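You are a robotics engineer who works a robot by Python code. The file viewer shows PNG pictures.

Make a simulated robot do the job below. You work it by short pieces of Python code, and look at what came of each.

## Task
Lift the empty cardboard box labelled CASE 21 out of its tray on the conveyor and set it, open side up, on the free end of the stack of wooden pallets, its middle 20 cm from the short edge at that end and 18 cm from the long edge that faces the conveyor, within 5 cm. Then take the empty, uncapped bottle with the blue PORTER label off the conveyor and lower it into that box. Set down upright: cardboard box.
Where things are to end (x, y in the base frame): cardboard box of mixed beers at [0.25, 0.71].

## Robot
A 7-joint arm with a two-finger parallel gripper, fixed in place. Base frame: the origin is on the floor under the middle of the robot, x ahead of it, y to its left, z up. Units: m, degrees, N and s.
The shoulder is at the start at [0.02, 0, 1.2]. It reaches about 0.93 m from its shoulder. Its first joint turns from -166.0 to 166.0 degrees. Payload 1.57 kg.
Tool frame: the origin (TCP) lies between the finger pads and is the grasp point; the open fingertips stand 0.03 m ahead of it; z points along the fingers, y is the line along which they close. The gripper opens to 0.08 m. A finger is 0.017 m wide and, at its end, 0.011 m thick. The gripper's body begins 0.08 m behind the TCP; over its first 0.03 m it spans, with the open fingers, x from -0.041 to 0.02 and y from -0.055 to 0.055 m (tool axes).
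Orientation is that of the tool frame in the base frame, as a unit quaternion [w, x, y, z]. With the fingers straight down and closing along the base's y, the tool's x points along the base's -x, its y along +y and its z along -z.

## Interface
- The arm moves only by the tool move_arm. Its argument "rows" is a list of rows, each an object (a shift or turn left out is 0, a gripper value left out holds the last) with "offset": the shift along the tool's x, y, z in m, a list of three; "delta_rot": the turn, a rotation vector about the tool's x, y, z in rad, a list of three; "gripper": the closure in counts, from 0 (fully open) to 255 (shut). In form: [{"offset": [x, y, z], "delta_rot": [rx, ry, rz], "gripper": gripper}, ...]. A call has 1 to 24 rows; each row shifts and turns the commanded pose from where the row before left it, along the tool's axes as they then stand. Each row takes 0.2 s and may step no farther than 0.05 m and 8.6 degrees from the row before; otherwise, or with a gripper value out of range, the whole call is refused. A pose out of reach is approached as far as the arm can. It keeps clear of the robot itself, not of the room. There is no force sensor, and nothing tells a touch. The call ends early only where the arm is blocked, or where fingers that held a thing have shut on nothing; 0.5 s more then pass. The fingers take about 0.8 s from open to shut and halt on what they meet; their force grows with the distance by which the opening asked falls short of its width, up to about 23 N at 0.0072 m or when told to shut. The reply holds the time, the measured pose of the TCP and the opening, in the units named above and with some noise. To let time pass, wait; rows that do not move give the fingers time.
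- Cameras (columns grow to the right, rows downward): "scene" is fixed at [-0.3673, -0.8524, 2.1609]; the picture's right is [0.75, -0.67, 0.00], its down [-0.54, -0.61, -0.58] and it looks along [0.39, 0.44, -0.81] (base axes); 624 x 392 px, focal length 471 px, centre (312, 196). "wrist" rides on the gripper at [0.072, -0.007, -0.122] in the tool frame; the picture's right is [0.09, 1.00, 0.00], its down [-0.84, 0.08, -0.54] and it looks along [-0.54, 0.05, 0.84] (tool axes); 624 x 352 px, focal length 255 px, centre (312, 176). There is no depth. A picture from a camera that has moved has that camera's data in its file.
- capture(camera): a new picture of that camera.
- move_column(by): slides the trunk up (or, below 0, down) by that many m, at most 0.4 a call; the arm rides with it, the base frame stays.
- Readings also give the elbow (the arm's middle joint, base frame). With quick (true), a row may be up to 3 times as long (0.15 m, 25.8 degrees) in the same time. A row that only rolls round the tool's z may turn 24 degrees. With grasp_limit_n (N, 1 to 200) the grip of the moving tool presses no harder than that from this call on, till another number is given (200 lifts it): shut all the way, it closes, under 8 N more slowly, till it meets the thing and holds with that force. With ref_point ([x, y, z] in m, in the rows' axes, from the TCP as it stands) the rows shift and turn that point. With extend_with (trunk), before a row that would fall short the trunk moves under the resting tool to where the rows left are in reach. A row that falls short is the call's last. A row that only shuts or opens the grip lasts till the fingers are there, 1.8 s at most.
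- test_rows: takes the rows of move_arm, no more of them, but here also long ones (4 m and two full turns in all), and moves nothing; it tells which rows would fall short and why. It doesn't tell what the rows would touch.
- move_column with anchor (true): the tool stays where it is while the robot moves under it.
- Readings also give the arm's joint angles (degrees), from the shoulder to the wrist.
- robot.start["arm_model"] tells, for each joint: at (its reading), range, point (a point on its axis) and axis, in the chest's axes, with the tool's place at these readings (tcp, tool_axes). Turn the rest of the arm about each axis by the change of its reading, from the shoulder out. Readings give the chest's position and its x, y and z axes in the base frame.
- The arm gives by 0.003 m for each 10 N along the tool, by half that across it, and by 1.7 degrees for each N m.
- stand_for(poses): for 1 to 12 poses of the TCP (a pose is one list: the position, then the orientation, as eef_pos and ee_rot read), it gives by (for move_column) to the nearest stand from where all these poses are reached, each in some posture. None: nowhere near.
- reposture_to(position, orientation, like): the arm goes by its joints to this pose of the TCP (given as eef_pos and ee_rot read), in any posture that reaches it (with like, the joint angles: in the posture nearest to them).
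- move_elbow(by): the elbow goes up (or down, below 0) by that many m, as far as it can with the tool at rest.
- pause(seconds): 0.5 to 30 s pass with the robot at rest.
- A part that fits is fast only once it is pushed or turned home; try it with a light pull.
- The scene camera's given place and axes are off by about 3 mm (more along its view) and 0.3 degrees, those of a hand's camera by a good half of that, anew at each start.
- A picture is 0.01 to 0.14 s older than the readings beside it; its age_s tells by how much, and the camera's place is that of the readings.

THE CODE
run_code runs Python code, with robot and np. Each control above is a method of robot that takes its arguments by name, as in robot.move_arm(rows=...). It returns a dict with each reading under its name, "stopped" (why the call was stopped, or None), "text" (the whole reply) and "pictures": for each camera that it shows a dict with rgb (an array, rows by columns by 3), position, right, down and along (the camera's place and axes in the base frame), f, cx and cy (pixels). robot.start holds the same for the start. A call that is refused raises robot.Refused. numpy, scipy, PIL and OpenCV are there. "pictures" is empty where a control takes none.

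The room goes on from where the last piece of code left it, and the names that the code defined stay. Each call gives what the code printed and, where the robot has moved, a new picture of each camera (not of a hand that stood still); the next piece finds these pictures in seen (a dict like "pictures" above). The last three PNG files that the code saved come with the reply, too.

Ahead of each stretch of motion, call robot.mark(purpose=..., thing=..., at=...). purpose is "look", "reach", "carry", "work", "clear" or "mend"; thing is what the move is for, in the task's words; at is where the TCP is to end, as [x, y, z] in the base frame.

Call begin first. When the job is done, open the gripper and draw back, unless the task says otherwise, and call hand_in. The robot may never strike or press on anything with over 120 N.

Request:
begin()

```text
The code runs in /workdir/runs/start0.
time: 0.0
eef_pos: [-0.0442, -0.3308, 1.5091]
ee_rot: [0.0, 0.0, 1.0, -0.001]
width: 0.08
joint angles: [98.1, 1.4, -3.0, 63.3, 0.1, 115.2, -101.0]
elbow: [0.014, -0.0437, 1.5572]
trunk travel left (down, up): [-0.38, 0.1]
chest position: [-0.0003, 0.0003, 1.1993]
chest axes: [[1.0, 0.0, 0.0], [0.0, 1.0, 0.0], [0.0, 0.0, 1.0]]
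at 0 s; pictures: scene, wrist
```

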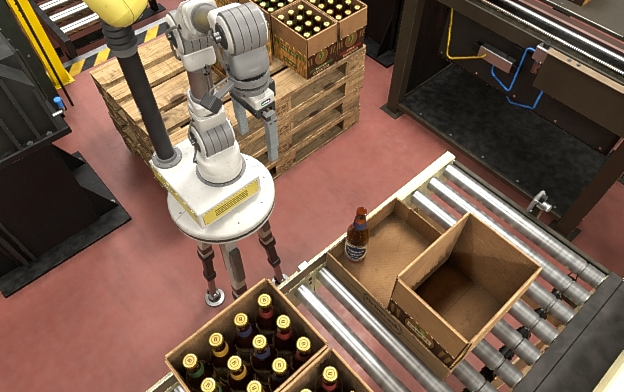

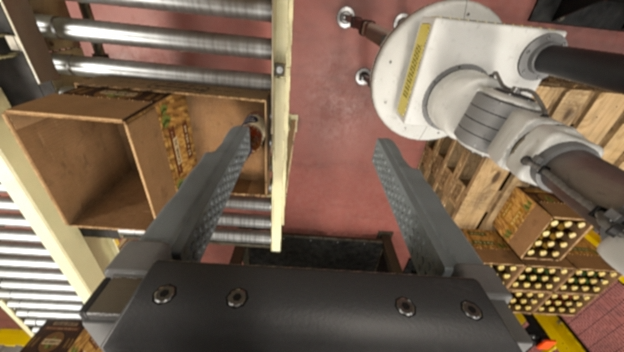

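```python
from PIL import Image
import json
s=robot.start
for k,v in s.items():
    if k not in('pictures',): print(k, v)
for c,p in s['pictures'].items():
    print(c,{k:v for k,v in p.items() if k!='rgb'})
    im=Image.fromarray(p['rgb']); im=im.resize((im.width*3,im.height*3),Image.LANCZOS); im.save(f'{c}0.png')
```

```text
stopped None
text time: 0.0
eef_pos: [-0.0442, -0.3308, 1.5091]
ee_rot: [0.0, 0.0, 1.0, -0.001]
width: 0.08
joint angles: [98.1, 1.4, -3.0, 63.3, 0.1, 115.2, -101.0]
elbow: [0.014, -0.0437, 1.5572]
trunk travel left (down, up): [-0.38, 0.1]
chest position: [-0.0003, 0.0003, 1.1993]
chest axes: [[1.0, 0.0, 0.0], [0.0, 1.0, 0.0], [0.0, 0.0, 1.0]]
time 0.0
eef_pos [-0.0442, -0.3308, 1.5091]
ee_rot [0.0, 0.0, 1.0, -0.001]
width 0.08
joint angles [98.1, 1.4, -3.0, 63.3, 0.1, 115.2, -101.0]
elbow [0.014, -0.0437, 1.5572]
trunk travel left (down, up) [-0.38, 0.1]
chest position [-0.0003, 0.0003, 1.1993]
chest axes [[1.0, 0.0, 0.0], [0.0, 1.0, 0.0], [0.0, 0.0, 1.0]]
arm_model {'at': [98.06, 1.42, -2.98, 63.35, 0.09, 115.16, -101.0], 'range': [[-164.0, 164.0], [-84.0, 118.0], [-147.0, 147.0], [2.0, 147.0], [-164.0, 164.0], [-115.0, 115.0], [-172.0, 172.0]], 'point': [[0.02, 0.0, -0.14], [0.02, 0.0, 0.0], [0.0196, -0.0027, 0.108], [0.0122, -0.0424, 0.359], [-0.0038, -0.1247, 0.4364], [-0.0437, -0.33, 0.5349], [-0.0437, -0.3301, 0.4649]], 'axis': [[0.0, 0.0, -1.0], [0.9901, -0.1402, 0.0], [-0.0035, -0.0246, 0.9997], [0.9815, -0.1915, -0.0013], [-0.1727, -0.888, 0.4262], [0.9816, -0.1909, 0.0001], [-0.0002, -0.0012, -1.0]], 'slides': [False, False, False, False, False, False, False], 'tcp': [-0.0437, -0.3303, 0.3099], 'tool_axes': [[-1.0, 0.0, 0.0002], [0.0, 1.0, -0.0012], [-0.0002, -0.0012, -1.0]]}
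scene {'position': array([-0.3673, -0.8524,  2.1609]), 'right': array([ 0.7461, -0.6658,  0.    ]), 'down': array([-0.5407, -0.6059, -0.5836]), 'along': array([ 0.3885,  0.4354, -0.8121]), 'f': 470.8, 'cx': 312.0, 'cy': 196.0, 'age_s': 0.036}
wrist {'position': array([-0.1172, -0.3376,  1.6326]), 'right': array([-0.0932,  0.9957, -0.0013]), 'down': array([0.8367, 0.0791, 0.542 ]), 'along': array([ 0.5397,  0.0494, -0.8404]), 'f': 255.4, 'cx': 312.0, 'cy': 176.0, 'age_s': 0.046}
at 0 s; pictures: scene0.png, wrist0.png
```

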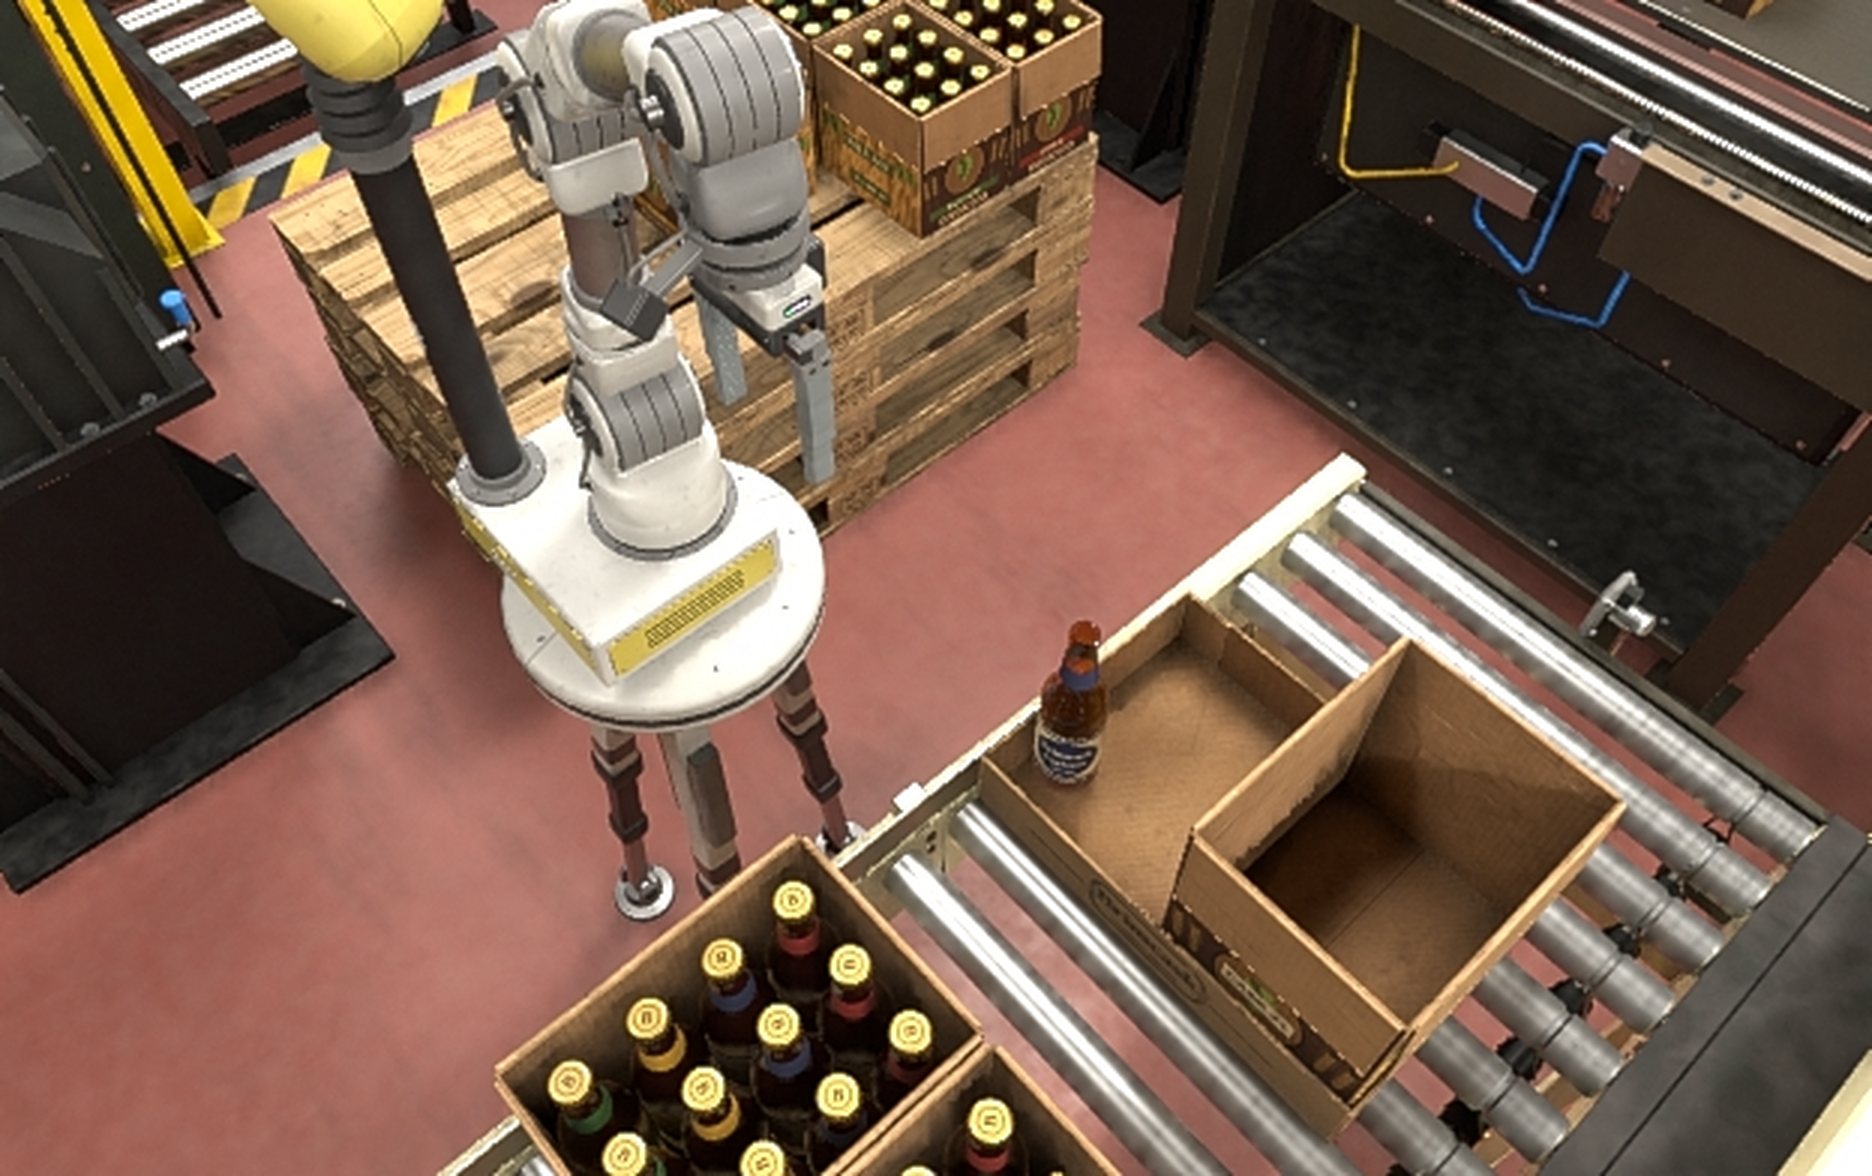

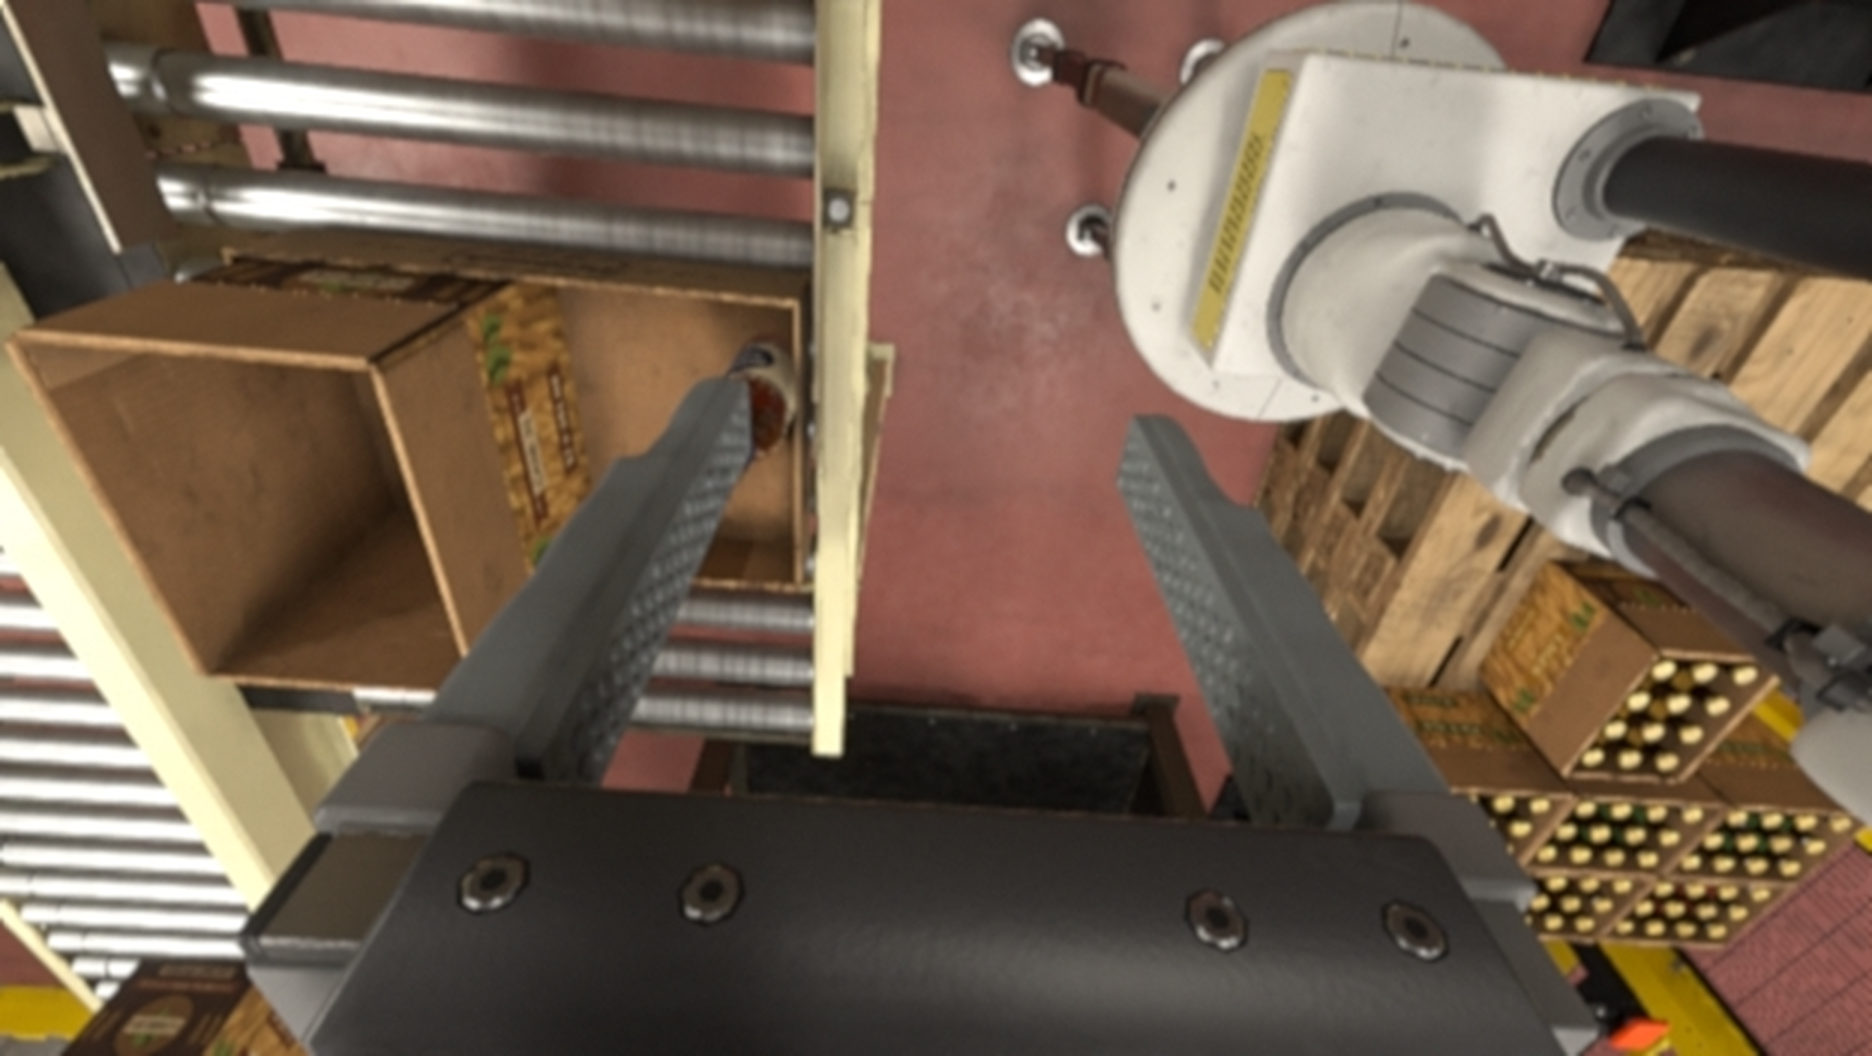

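```python
import cv2
def avg(cam,n=6):
    ps=[robot.capture(camera=cam)['pictures'][cam] for i in range(n)]
    p=dict(ps[-1]); p['rgb']=np.mean([q['rgb'].astype(float) for q in ps],0).round().astype(np.uint8); return p
S0=avg('scene'); W0=avg('wrist')
def ray(p,u,v):
    d=np.array(p['along'])+np.array(p['right'])*(u-p['cx'])/p['f']+np.array(p['down'])*(v-p['cy'])/p['f']
    return np.array(p['position']),d/np.linalg.norm(d)
def tri(*obs):
    A=np.zeros((3,3));b=np.zeros(3);R=[]
    for p,u,v in obs:
        o,d=ray(p,u,v);M=np.eye(3)-np.outer(d,d);A+=M;b+=M@o;R.append((o,M))
    x=np.linalg.solve(A,b)
    return x.round(4),[round(float(np.linalg.norm(M@(x-o))),4) for o,M in R]
def onz(p,u,v,z):
    o,d=ray(p,u,v);return (o+d*(z-o[2])/d[2]).round(4)
def proj(p,X):
    d=np.array(X)-np.array(p['position']);z=d@np.array(p['along'])
    return np.array([p['cx']+p['f']*(d@np.array(p['right']))/z,p['cy']+p['f']*(d@np.array(p['down']))/z])
from PIL import ImageDraw
def crop(p,u0,v0,u1,v1,name,k=None,pts=(),lines=(),gamma=1.0,step=10):
    if k is None: k=max(1,int(min(1400/(u1-u0),1100/(v1-v0))))
    a=(255*(p['rgb']/255.)**gamma).astype(np.uint8)
    im=Image.fromarray(a).crop((u0,v0,u1,v1)).resize(((u1-u0)*k,(v1-v0)*k),Image.BICUBIC)
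    d=ImageDraw.Draw(im)
    for u in range((u0//step+1)*step,u1,step): d.line([((u-u0)*k,0),((u-u0)*k,8)],fill=(0,255,255)); d.text(((u-u0)*k+2,8),str(u),fill=(0,255,255))
    for v in range((v0//step+1)*step,v1,step): d.line([(0,(v-v0)*k),(8,(v-v0)*k)],fill=(0,255,255)); d.text((10,(v-v0)*k-5),str(v),fill=(0,255,255))
    for X in pts:
        u,v=proj(p,X); x,y=(u-u0)*k,(v-v0)*k; d.ellipse([x-3,y-3,x+3,y+3],outline=(0,255,0))
    for X,Y in lines:
        u,v=proj(p,X);u2,v2=proj(p,Y); d.line([((u-u0)*k,(v-v0)*k),((u2-u0)*k,(v2-v0)*k)],fill=(0,255,0))
    im.save(name); print(name,'scale',k,'origin',u0,v0)
for n,a,b in [('D',(1193,829),(372,365)),('C',(1405,1035),(10,337)),('B',(1624,803),(205,675)),('tray -x+y',(982,757),(800,300)),('tray+x+y',(1192,594),(802,587))]:
    print(n,tri((S0,a[0]/3,a[1]/3),(W0,b[0]/3,b[1]/3)))
crop(S0,315,180,555,390,'a.png'); crop(W0,0,70,290,250,'b.png'); crop(S0,80,0,380,200,'c.png')
```

```text
D (array([ 0.0705, -0.6367,  1.2269]), [0.0044, 0.0044])
C (array([ 0.0698, -0.8312,  1.2232]), [0.0004, 0.0004])
B (array([ 0.3273, -0.8334,  1.222 ]), [0.0027, 0.0027])
tray -x+y (array([ 0.0638, -0.4252,  1.057 ]), [0.0043, 0.0043])
tray+x+y (array([ 0.3453, -0.425 ,  1.0422]), [0.003, 0.003])
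a.png scale 5 origin 315 180
b.png scale 4 origin 0 70
c.png scale 4 origin 80 0
at 0 s; pictures: a.png, b.png, c.png
```

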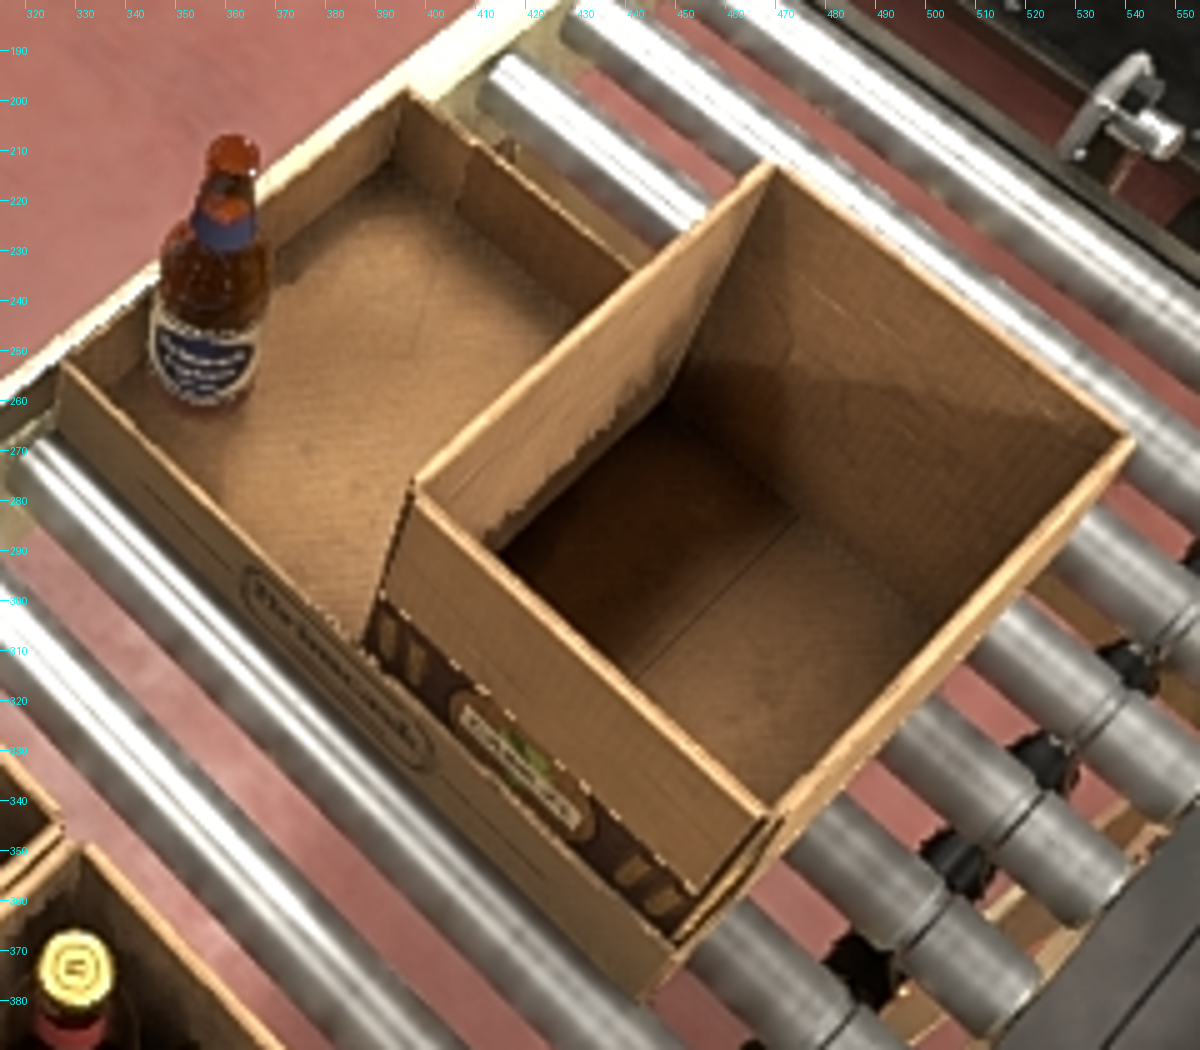

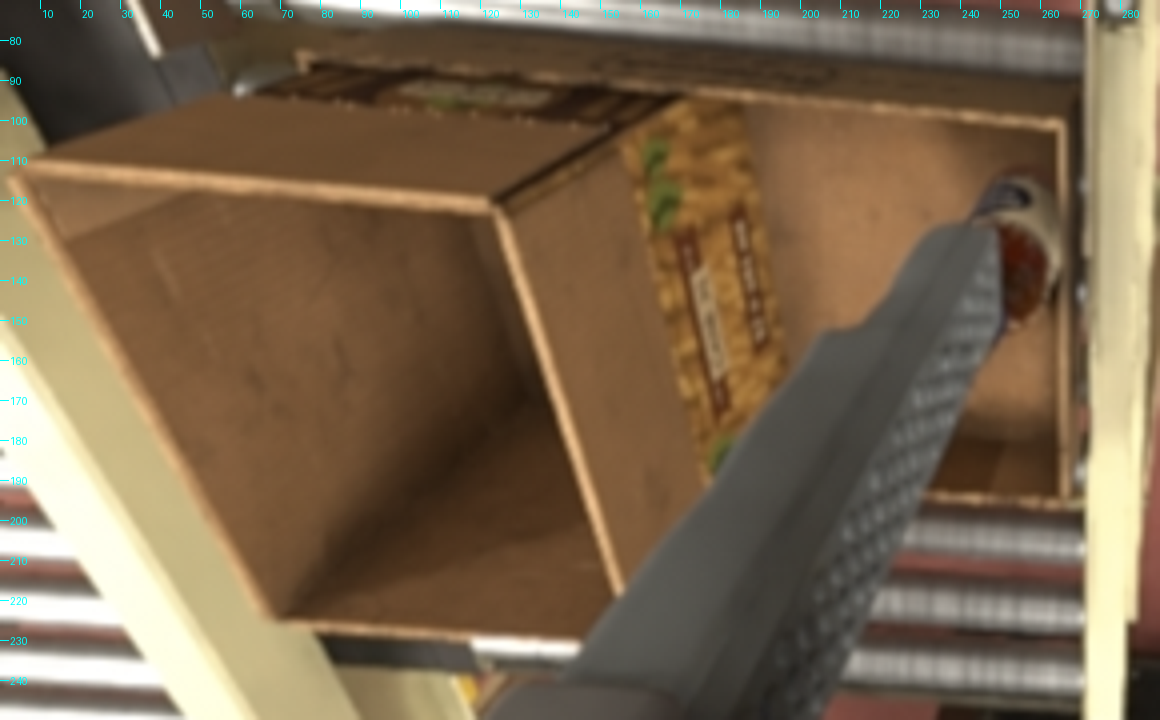

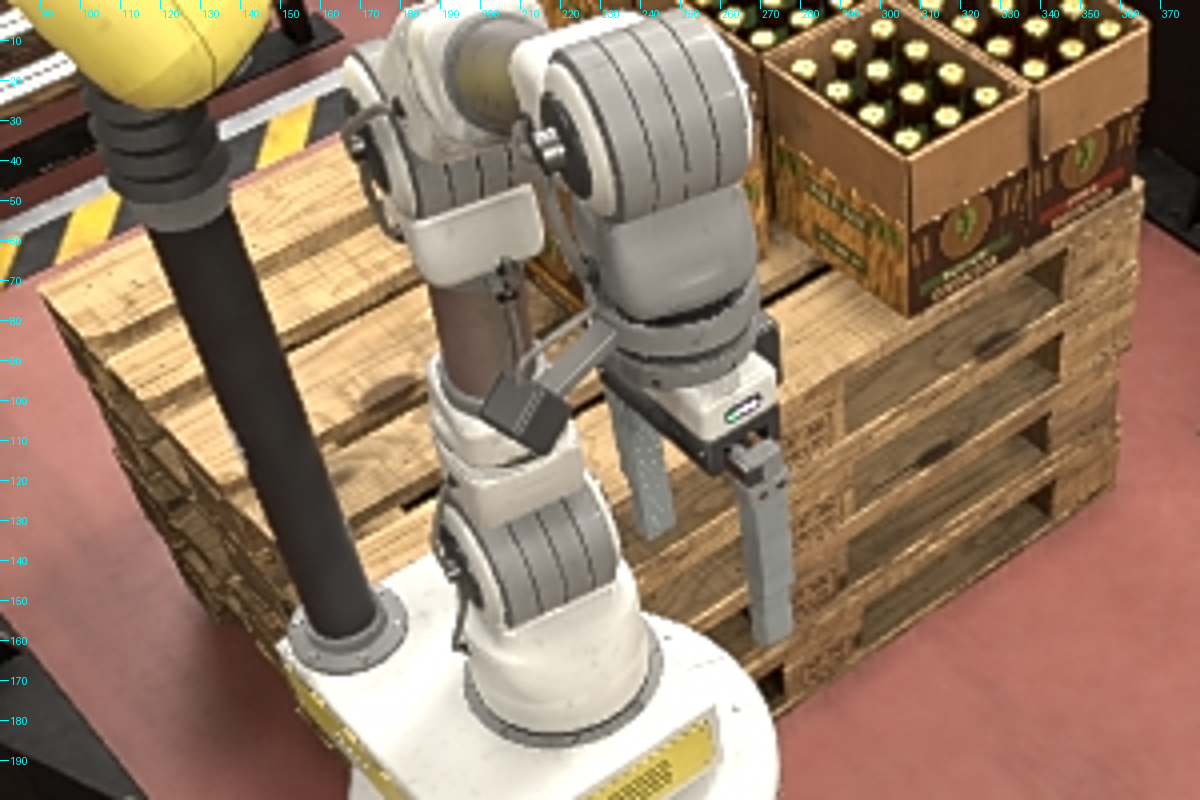

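```python
print('pallet floor corner',onz(S0,359,122,0), onz(S0,275,179,0))
for z in (0.55,0.576,0.6,0.62):
    print(z,'far-free',onz(S0,90,72.5,z),'near full',onz(S0,365.5,45,z),'near edge',onz(S0,290,92,z),onz(S0,240,122,z),'short edge',onz(S0,140,134,z),'far edge',onz(S0,160,35,z))
    print('   full box bottom corner',onz(S0,307.5,79,z))
print('full box top corner', tri((S0,307.5,39.5),(W0,1566/3,776/3)),tri((S0,307.5,39.5),(W0,1652/3,652/3)),tri((S0,270.5,14),(W0,1770/3,660/3)))
print('box inner floor', [onz(S0,448,259.5,z) for z in (0.97,0.98,0.99,1.0)])
for n,(u,v) in dict(A=(469.3,212.5),B=(541.3,267.5),C=(468.5,344),D=(397.7,276.5)).items(): print(n,onz(S0,u,v,1.224))
print('bottle',[ (onz(S0,361.7,211,z)) for z in (1.19,1.2,1.21,1.22)], onz(S0,355.5,253,0.985))
crop(W0,400,60,624,330,'a.png'); crop(S0,335,195,385,270,'b.png'); crop(W0,150,85,210,200,'c.png')
```

```text
pallet floor corner [1.2765 0.54   0.    ] [0.5871 0.5397 0.    ]
0.55 far-free [0.0691 1.3678 0.55  ] near full [1.2997 0.5759 0.55  ] near edge [0.7482 0.5632 0.55  ] [0.4364 0.5619 0.55  ] short edge [0.0427 0.8093 0.55  ] far edge [0.5072 1.4029 0.55  ]
   full box bottom corner [0.8782 0.578  0.55  ]
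0.576 far-free [0.062 1.332 0.576] near full [1.2728 0.5528 0.576 ] near edge [0.7302 0.5404 0.576 ] [0.4234 0.5391 0.576 ] short edge [0.0361 0.7825 0.576 ] far edge [0.4931 1.3665 0.576 ]
   full box bottom corner [0.8581 0.5549 0.576 ]
0.6 far-free [0.0555 1.2989 0.6   ] near full [1.248  0.5315 0.6   ] near edge [0.7136 0.5193 0.6   ] [0.4114 0.518  0.6   ] short edge [0.03   0.7577 0.6   ] far edge [0.4801 1.3329 0.6   ]
   full box bottom corner [0.8395 0.5336 0.6   ]
0.62 far-free [0.0501 1.2714 0.62  ] near full [1.2273 0.5138 0.62  ] near edge [0.6997 0.5017 0.62  ] [0.4014 0.5004 0.62  ] short edge [0.0249 0.7371 0.62  ] far edge [0.4692 1.3049 0.62  ]
   full box bottom corner [0.824  0.5159 0.62  ]
full box top corner (array([0.2852, 0.0215, 1.3479]), [0.0853, 0.0853]) (array([-0.4006, -0.8639,  2.1003]), [0.0693, 0.0693]) (array([-0.2247, -0.6163,  1.8911]), [0.08, 0.08])
box inner floor [array([ 0.3427, -0.6367,  0.97  ]), array([ 0.3367, -0.6385,  0.98  ]), array([ 0.3308, -0.6403,  0.99  ]), array([ 0.3248, -0.6421,  1.    ])]
A [ 0.3291 -0.6367  1.224 ]
B [ 0.3294 -0.8325  1.224 ]
C [ 0.0718 -0.8302  1.224 ]
D [ 0.0764 -0.636   1.224 ]
bottle [array([ 0.1587, -0.4482,  1.19  ]), array([ 0.1533, -0.4524,  1.2   ]), array([ 0.1479, -0.4565,  1.21  ]), array([ 0.1424, -0.4607,  1.22  ])] [ 0.1548 -0.4521  0.985 ]
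a.png scale 4 origin 400 60
b.png scale 14 origin 335 195
c.png scale 9 origin 150 85
at 0 s; pictures: a.png, b.png, c.png
```

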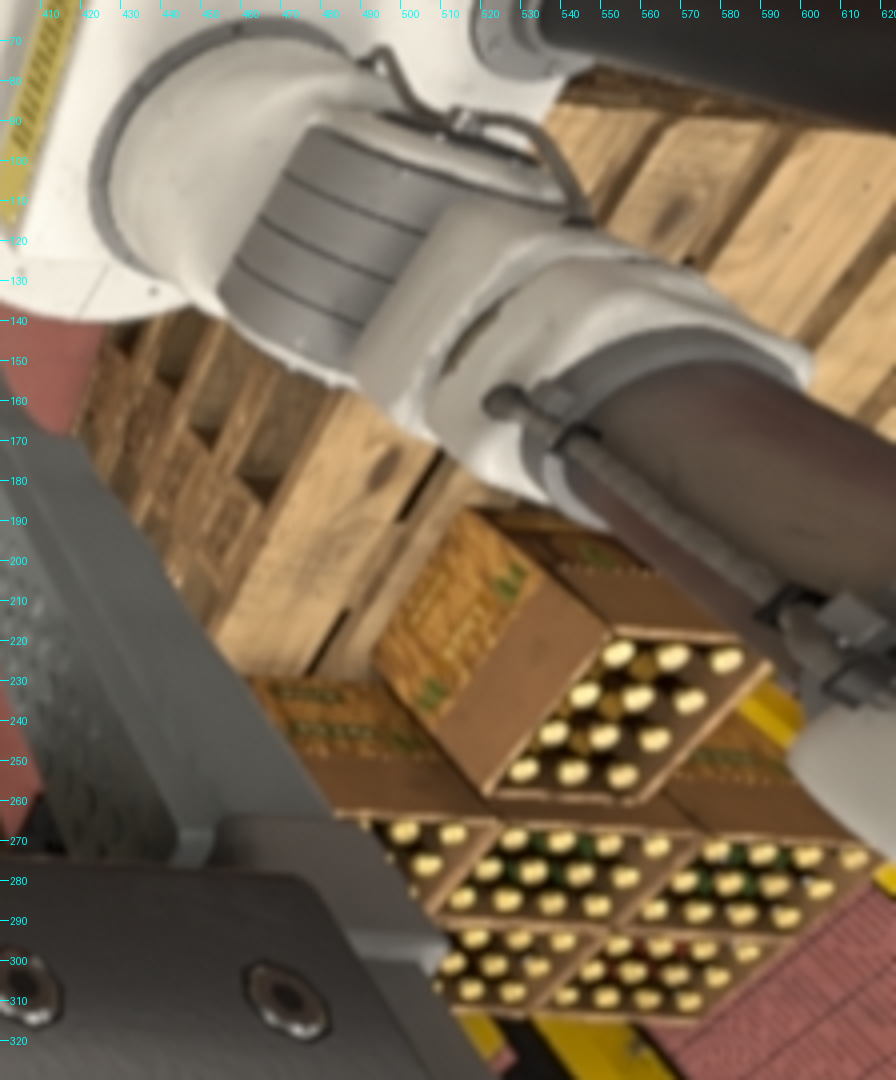

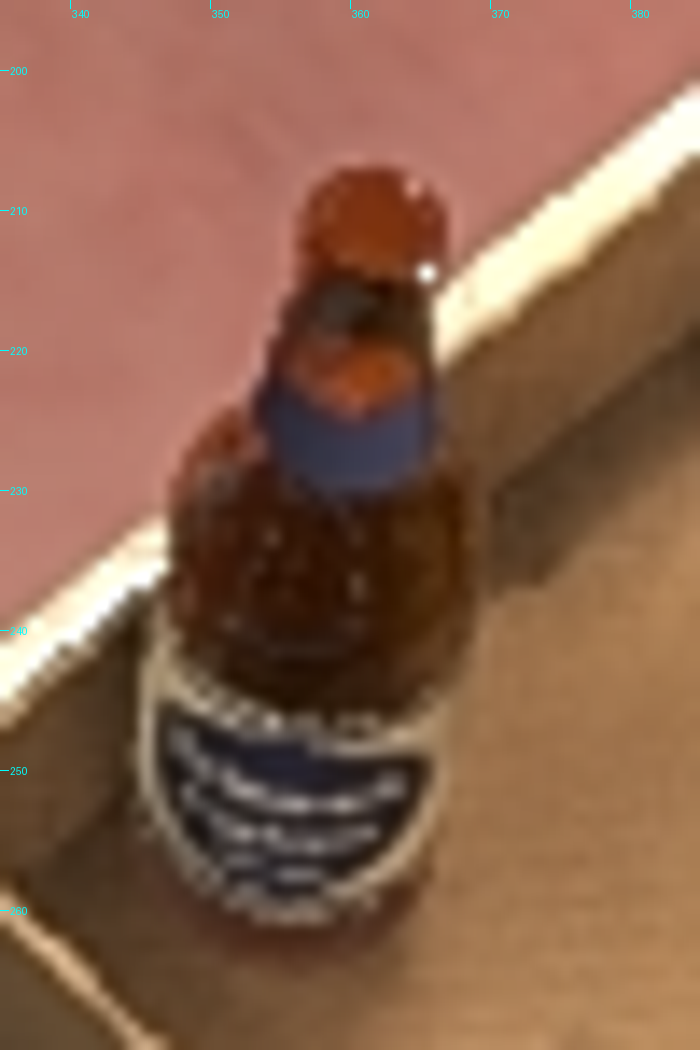

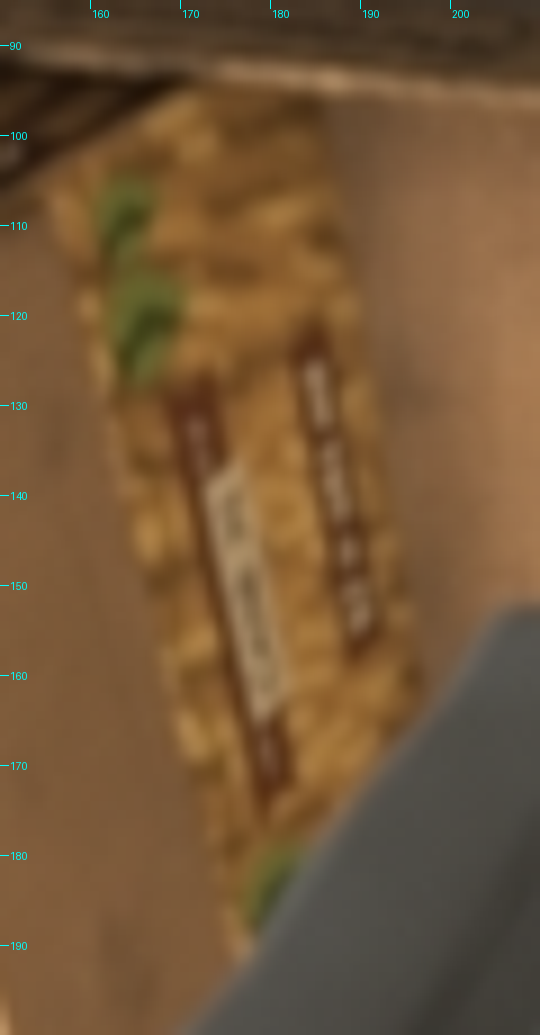

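```python
from scipy.spatial.transform import Rotation as Ro, Slerp
from scipy.interpolate import CubicSpline, PchipInterpolator
from scipy.optimize import least_squares
AM=robot.start['arm_model']
def q2R(q): return Ro.from_quat([q[1],q[2],q[3],q[0]])
def R2q(R): x,y,z,w=R.as_quat(); return [float(w),float(x),float(y),float(z)]
R0=Ro.from_matrix(np.diag([-1.,1,-1]))
def ori(yaw,tilt):  # tilt: fingers lean to the yawed +x
    return Ro.from_euler('z',yaw,degrees=True)*Ro.from_euler('y',-tilt,degrees=True)*R0
def fk(q,cz=1.2):
    R=Ro.identity();t=np.zeros(3);pts=[]
    for i in range(7):
        p=np.array(AM['point'][i]);a=np.array(AM['axis'][i]);pts.append(R.apply(p)+t+[0,0,cz])
        r=Ro.from_rotvec(a/np.linalg.norm(a)*np.radians(q[i]-AM['at'][i]))
        t=t+R.apply(p-r.apply(p));R=R*r
    return R.apply(AM['tcp'])+t+[0,0,cz],R*Ro.from_matrix(np.array(AM['tool_axes']).T),pts
def ik(p,R,q0,cz=1.2):
    rg=np.array(AM['range']);q0=np.clip(q0,rg[:,0]+.01,rg[:,1]-.01)
    def f(q):
        a,b,_=fk(q,cz);return np.r_[(a-p)*1000,(b*R.inv()).as_rotvec()*300,(q-q0)*0.01]
    r=least_squares(f,q0,bounds=(rg[:,0],rg[:,1]));return r.x,np.linalg.norm(r.fun[:6])
last=robot.start
def cur(): return np.array(last['eef_pos']),q2R(last['ee_rot'])
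def to_rows(poses,start=None,grip=None):
    p,R=start or cur();rows=[]
    for i,(p2,R2) in enumerate(poses):
        row={'offset':[float(x) for x in R.inv().apply(np.array(p2)-p)],'delta_rot':[float(x) for x in (R.inv()*R2).as_rotvec()]}
        if grip is not None and grip[i] is not None: row['gripper']=int(round(grip[i]))
        rows.append(row);p,R=np.array(p2),R2
    return rows
def path(wps,n=None,vmax=0.04,wmax=7.0,ramp=(3,3)):
    """wps: rows of x,y,z,yaw,tilt. Smooth curve, eased at both ends."""
    W=np.array(wps,float)
    def cost(D): return np.maximum(np.linalg.norm(D[:,:3],axis=1)/vmax,np.hypot(D[:,3],D[:,4])/wmax)
    s=np.r_[0,np.cumsum(cost(np.diff(W,axis=0)))]
    f=PchipInterpolator(s,W);ss=np.linspace(0,s[-1],600);P=f(ss)
    L=np.r_[0,np.cumsum(cost(np.diff(P,axis=0)))]
    def prof(n): i=np.arange(n);return np.minimum(1,np.minimum((i+.7)/(ramp[0]+.7),(n-1-i+.7)/(ramp[1]+.7)))
    if n is None:
        n=1
        while prof(n).sum()<L[-1]: n+=1
    v=prof(n);c=np.cumsum(v)/v.sum()*L[-1]
    Q=f(np.interp(c,L,ss))
    return [(q[:3],ori(q[3],q[4])) for q in Q]
def show(r): print({k:r.get(k) for k in('stopped','time','eef_pos','ee_rot','width','joint angles','elbow','chest position')})
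def go(poses,grip=None,**kw):
    global last
    rows=to_rows(poses,grip=grip);assert len(rows)<=24,len(rows)
    last=robot.move_arm(rows=rows,**kw);show(last);return last
def check(poses,q=None,every=1):
    q=np.array(last['joint angles']) if q is None else q
    for i,(p,R) in enumerate(poses):
        q,e=ik(p,R,q)
        if i%every==0 or i==len(poses)-1 or e>1: print(i,np.round(p,3),q.round(0),round(e,1),'wrist dist',round(np.linalg.norm(fk(q)[2][5]-[.02,0,1.2]),3))
    return q
G=np.array([0.2,-0.639,1.189]);zt=ori(0,20).apply([0,0,1]);PG=G-0.105*zt
p1=path([[*cur()[0],0,0],[0.10,-0.58,1.385,0,15],[*PG,0,20]])
q=check(p1,every=3);print(len(p1))
print(robot.test_rows(rows=to_rows(p1+[(G,ori(0,20))]))['text'])
key=[(G,ori(0,20)),(G+[0,0.02,0.06],ori(0,20)),(G+[0,0.05,0.13],ori(0,20)),(np.array([0.42,-0.42,1.33]),ori(20,20)),(np.array([0.56,0,1.3]),ori(50,20)),(np.array([0.38,0.5,1.15]),ori(80,20)),(np.array([0.152,0.71,0.9]),ori(90,20)),(np.array([0.152,0.71,0.775]),ori(90,20))]
check(key,q)
print(robot.test_rows(rows=to_rows([p1[-1]]+key))['text'])
print('loose full box',[onz(W0,u,v,0.82) for u,v in[(552,217.5),(521,258),(560,260),(592,226)]],onz(W0,517,187.5,0.58),onz(W0,493.5,222,0.58))
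print('machine legs',onz(S0,395,118,0),onz(S0,570,240,0))
print('rail end',tri((S0,1362/3,470/3),(W0,815/3,755/3)),'rail bolt',tri((S0,908/3,795/3),(W0,838/3,208/3)))
```

```text
0 [-0.041 -0.337  1.508] [ 100.    2.   -1.   63.    0.  115. -100.] 0.3 wrist dist 0.634
3 [-0.007 -0.411  1.49 ] [105.  14.  13.  52.   1. 115. -92.] 0.0 wrist dist 0.66
6 [ 0.044 -0.504  1.445] [ 98.  30.  15.  36.   3. 114. -84.] 0.0 wrist dist 0.687
9 [ 0.101 -0.581  1.384] [ 91.  49.  19.  14.   0. 115. -78.] 2.9 wrist dist 0.703
10 [ 0.121 -0.602  1.358] [ 88.  53.  17.  11.   3. 113. -77.] 5.2 wrist dist 0.703
11 [ 0.139 -0.619  1.33 ] [ 87.  56.  15.  11.   6. 110. -77.] 5.4 wrist dist 0.703
12 [ 0.152 -0.63   1.308] [ 86.  58.  13.  11.   8. 107. -77.] 5.0 wrist dist 0.703
13 [ 0.161 -0.637  1.294] [ 85.  59.  11.  11.  11. 106. -77.] 4.6 wrist dist 0.703
14 [ 0.164 -0.639  1.288] [ 85.  60.   9.  11.  12. 105. -77.] 4.4 wrist dist 0.703
15
would fall short: row 10, 11, 12, 13, 14, 15 (row 10: joint 6 at its end (1 is at the shoulder); short by 0.01 m and 0.0 degrees; another posture of the arm reaches the last pose; with extend_with the robot looks for a place from which the rows are in reach)
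0 [ 0.2   -0.639  1.189] [ 84.  52.   9.  42.  13.  82. -80.] 0.0 wrist dist 0.678
1 [ 0.2   -0.619  1.249] [ 84.  48.   9.  41.  13.  87. -78.] 0.0 wrist dist 0.679
2 [ 0.2   -0.589  1.319] [ 84.  42.  10.  39.  13.  94. -75.] 0.0 wrist dist 0.683
3 [ 0.42 -0.42  1.33] [ 63.  32.  17.  56.  10.  86. -69.] 0.0 wrist dist 0.65
4 [0.56 0.   1.3 ] [ 30.  22.  32.  79.   4.  69. -52.] 0.0 wrist dist 0.584
5 [0.38 0.5  1.15] [-30.  37.  32.  83. -13.  47. -19.] 0.0 wrist dist 0.571
6 [0.152 0.71  0.9  ] [-69.  73.  20.  55. -22.  36.  -2.] 0.0 wrist dist 0.653
7 [0.152 0.71  0.775] [-72.  90.  19.  40. -23.  33.  -4.] 0.0 wrist dist 0.681
would fall short: row 1 (row 1: the arm is stretched; short by 0.011 m and 0.0 degrees; another posture of the arm reaches the last pose; with extend_with the robot looks for a place from which the rows are in reach)
loose full box [array([0.517 , 0.7385, 0.82  ]), array([0.7741, 0.7455, 0.82  ]), array([0.7701, 0.9391, 0.82  ]), array([0.547 , 0.9397, 0.82  ])] [0.5303 0.7603 0.58  ] [0.7662 0.754  0.58  ]
machine legs [1.474  0.4114 0.    ] [ 1.4949 -0.8177  0.    ]
rail end (array([ 0.6392, -0.4167,  0.9931]), [0.001, 0.001]) rail bolt (array([-1.0000e-03, -4.0060e-01,  1.0351e+00]), [0.003, 0.003])
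at 0 s; pictures: scene, wrist
```

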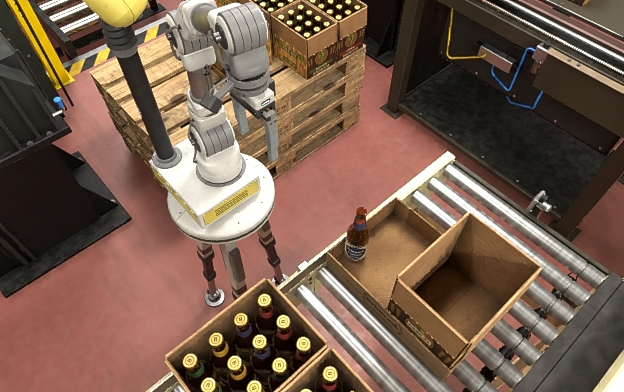

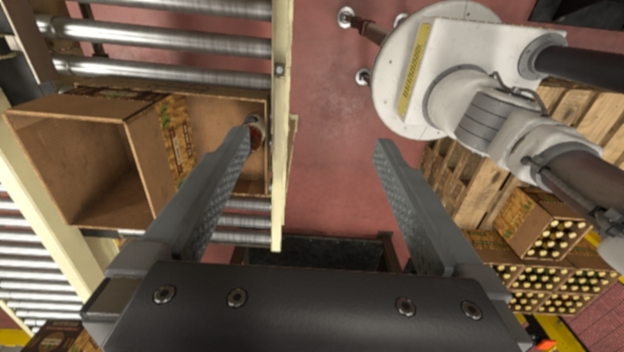

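```python
def ori(yaw,tilt,lean=0):
    return Ro.from_euler('z',yaw,degrees=True)*Ro.from_euler('x',lean,degrees=True)*Ro.from_euler('y',-tilt,degrees=True)*R0
def here():
    p,R=cur();y,l,t=(R*R0.inv()).as_euler('ZXY',degrees=True);return [*p,y,-t,l]
def path(wps,n=None,vmax=0.04,wmax=7.0,ramp=(3,3)):
    W=np.array(wps,float)
    def cost(D): return np.maximum(np.linalg.norm(D[:,:3],axis=1)/vmax,np.linalg.norm(D[:,3:],axis=1)/wmax)
    s=np.r_[0,np.cumsum(cost(np.diff(W,axis=0)))]
    f=PchipInterpolator(s,W);ss=np.linspace(0,s[-1],600);P=f(ss)
    L=np.r_[0,np.cumsum(cost(np.diff(P,axis=0)))]
    def prof(n): i=np.arange(n);return np.minimum(1,np.minimum((i+.7)/(ramp[0]+.7),(n-1-i+.7)/(ramp[1]+.7)))
    if n is None:
        n=1
        while prof(n).sum()<L[-1]: n+=1
    v=prof(n);c=np.cumsum(v)/v.sum()*L[-1]
    Q=f(np.interp(c,L,ss))
    return [(q[:3],ori(*q[3:])) for q in Q]
PG=np.array([0.167,-0.622,1.283])
p1=path([here(),[0.085,-0.53,1.395,0,14,-11],[*PG,0,20,-8]])
q=check(p1,every=2);print(len(p1))
p2=path([[*PG,0,20,-8],[*G,0,20,0]],vmax=0.025,ramp=(1,2));check(p2,q)
print(robot.test_rows(rows=to_rows(p1+p2))['text'])
```

```text
0 [-0.041 -0.337  1.507] [  98.    2.   -3.   63.    1.  114. -100.] 0.0 wrist dist 0.631
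2 [-0.02  -0.373  1.493] [ 97.   4.  -2.  63.   4. 109. -97.] 0.0 wrist dist 0.632
4 [ 0.015 -0.43   1.465] [ 95.   9.  -0.  64.   8. 101. -93.] 0.0 wrist dist 0.631
6 [ 0.051 -0.484  1.431] [ 93.  14.   2.  63.  11.  93. -91.] 0.0 wrist dist 0.632
8 [ 0.088 -0.534  1.391] [ 90.  21.   3.  61.  13.  87. -89.] 0.0 wrist dist 0.638
10 [ 0.125 -0.578  1.345] [ 88.  29.   4.  57.  14.  82. -87.] 0.0 wrist dist 0.648
12 [ 0.156 -0.611  1.301] [ 86.  37.   5.  52.  15.  80. -85.] 0.0 wrist dist 0.659
14 [ 0.167 -0.622  1.283] [ 86.  40.   5.  49.  16.  80. -85.] 0.0 wrist dist 0.664
15
0 [ 0.17  -0.624  1.274] [ 85.  41.   5.  49.  16.  80. -84.] 0.0 wrist dist 0.665
1 [ 0.178 -0.628  1.252] [ 85.  43.   5.  48.  16.  80. -84.] 0.0 wrist dist 0.667
2 [ 0.186 -0.632  1.23 ] [ 84.  46.   5.  47.  16.  81. -83.] 0.0 wrist dist 0.67
3 [ 0.193 -0.635  1.208] [ 83.  49.   5.  45.  16.  81. -82.] 0.0 wrist dist 0.674
4 [ 0.198 -0.638  1.195] [ 83.  51.   5.  43.  16.  82. -82.] 0.0 wrist dist 0.676
5 [ 0.2   -0.639  1.189] [ 83.  52.   5.  42.  16.  82. -81.] 0.0 wrist dist 0.678
every row is in reach
at 0 s; pictures: scene, wrist
```

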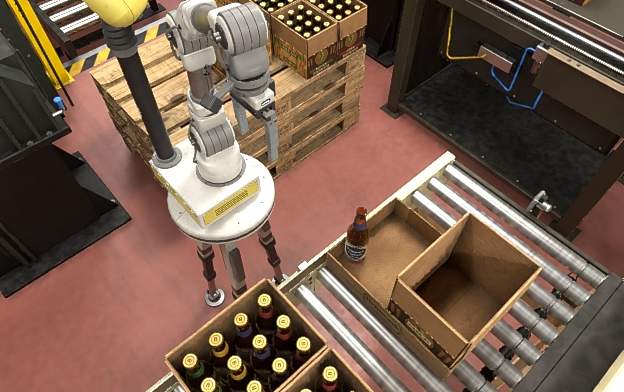

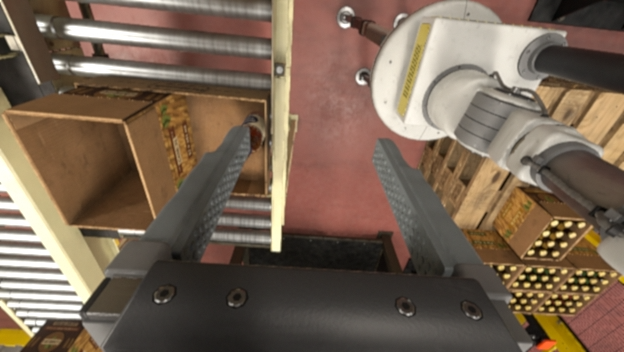

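```python
robot.mark(purpose='reach',thing='empty cardboard box labelled CASE 21',at=G.tolist())
go(p1)
W1=avg('wrist');print(here())
zr=1.224
BX=[np.array(a) for a in([0.329,-0.637,zr],[0.329,-0.833,zr],[0.071,-0.833,zr],[0.071,-0.637,zr])]
crop(W1,0,0,624,352,'a.png',k=3,step=20,lines=[(BX[0],BX[1]),(BX[0],[0.1,-0.637,zr]),(BX[1],[0.15,-0.833,zr])],pts=[[0.154,-0.452,1.2],[0.154,-0.452,0.985]])
```

```text
{'stopped': None, 'time': 3.5, 'eef_pos': [0.1671, -0.62, 1.2817], 'ee_rot': [0.172, -0.013, 0.983, -0.067], 'width': 0.08, 'joint angles': [84.5, 39.5, 3.0, 50.3, 17.0, 80.2, -85.1], 'elbow': [0.0472, -0.2532, 1.4559], 'chest position': [-0.0003, 0.0003, 1.1993]}
[np.float64(0.1671), np.float64(-0.62), np.float64(1.2817), np.float64(0.1450866857251835), np.float64(19.839742366707306), np.float64(-7.823488478318438)]
a.png scale 3 origin 0 0
at 4 s; pictures: scene, wrist, a.png
```

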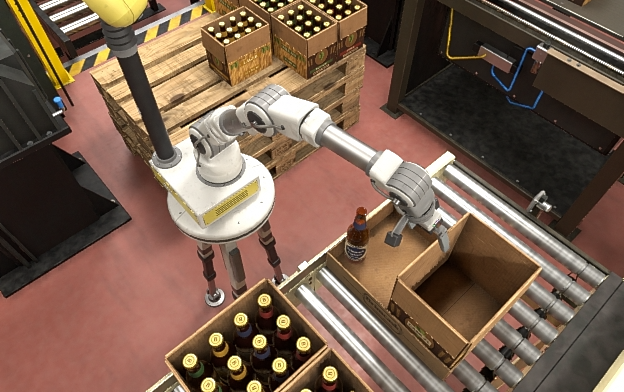

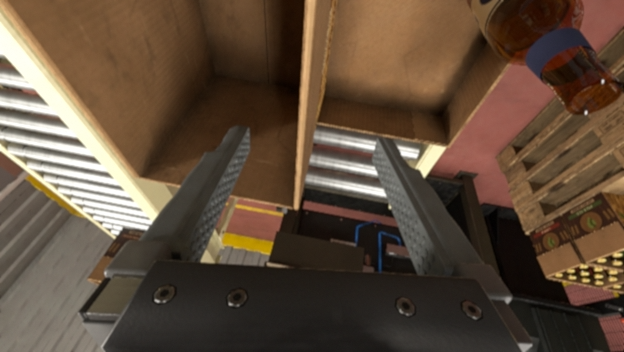

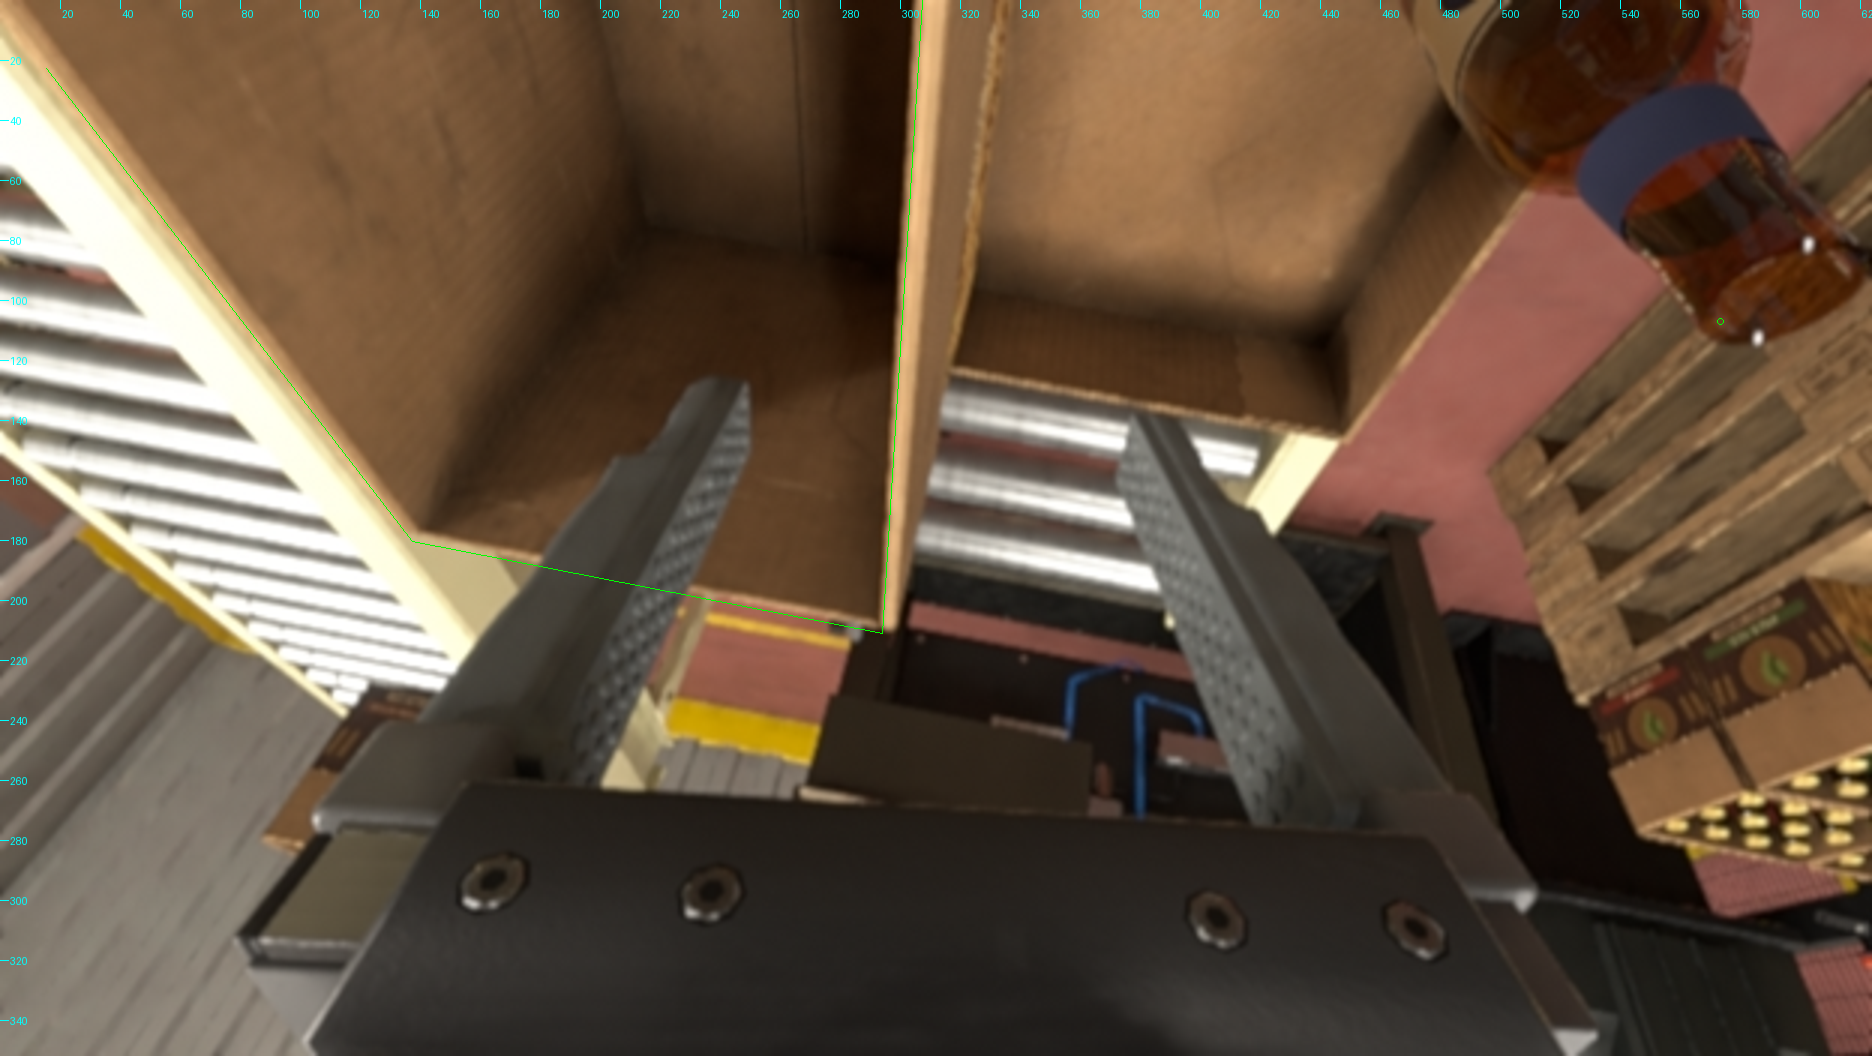

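```python
S1=avg('scene')
print('A',tri((S0,469.3,213),(W1,296,209)),'B',tri((S0,541,267.5),(W1,138,178.5),(W0,67.5,225.5)), tri((W1,138,178.5),(W0,67.5,225.5)))
for z in(1.218,1.224):print(z,[onz(W1,u,v,z) for u,v in[(310.5,0),(303,100),(296.3,200)]], [onz(W0,u,v,z) for u,v in[(124,121.5),(155.5,218),(3,111)]])
print('floor corner',tri((S0,448,259.5),(W1,304,87)),'seam',tri((S0,474.5,283),(W1,268.7,83.5)))
print('tray floor corner',tri((S0,393.5,212),(W1,446,111)),'tray rim',tri((S0,396.5,198),(W1,448,145.5)))
print('bottle top',tri((S0,361.7,211),(W1,600,97)))
print('pallet corner top',tri((S0,365.5,45),(W1,527,235)),'floor',tri((S0,359,122),(W1,496,157)))
print('full box bottom',tri((S0,307.5,79),(W1,601,192.5)))
PL=[[0.05,0.53,0.58],[1.25,0.53,0.58],[1.25,1.33,0.58],[0.05,1.33,0.58]]
crop(S1,80,0,380,200,'a.png',lines=[(PL[i],PL[(i+1)%4]) for i in range(4)],pts=[[0.25,0.71,0.58]]);crop(W1,450,0,624,130,'b.png',gamma=0.7)
```

```text
A (array([ 0.3322, -0.636 ,  1.2186]), [0.0003, 0.0003]) B (array([ 0.3266, -0.8327,  1.2232]), [0.0024, 0.001, 0.0024]) (array([ 0.3195, -0.8271,  1.2269]), [0.001, 0.001])
1.218 [array([ 0.1106, -0.6364,  1.218 ]), array([ 0.1743, -0.6366,  1.218 ]), array([ 0.3128, -0.6362,  1.218 ])] [array([ 0.0694, -0.6416,  1.218 ]), array([ 0.2885, -0.6402,  1.218 ]), array([ 0.0694, -0.8365,  1.218 ])]
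1.224 [array([ 0.1086, -0.6355,  1.224 ]), array([ 0.1698, -0.6357,  1.224 ]), array([ 0.303 , -0.6353,  1.224 ])] [array([ 0.0667, -0.6372,  1.224 ]), array([ 0.2827, -0.6358,  1.224 ]), array([ 0.0667, -0.8293,  1.224 ])]
floor corner (array([ 0.2724, -0.6575,  1.0713]), [0.0087, 0.0087]) seam (array([ 0.3261, -0.7336,  0.9883]), [0.0024, 0.0024])
tray floor corner (array([ 0.3365, -0.4211,  0.9715]), [0.0096, 0.0096]) tray rim (array([ 0.3443, -0.4202,  1.0426]), [0.0032, 0.0032])
bottle top (array([ 0.1377, -0.4622,  1.2211]), [0.0037, 0.0037])
pallet corner top (array([1.2727, 0.5592, 0.5712]), [0.0052, 0.0052]) floor (array([ 1.2975,  0.5666, -0.0383]), [0.0076, 0.0076])
full box bottom (array([0.8612, 0.5666, 0.5626]), [0.0062, 0.0062])
a.png scale 4 origin 80 0
b.png scale 8 origin 450 0
at 4 s; pictures: a.png, b.png
```

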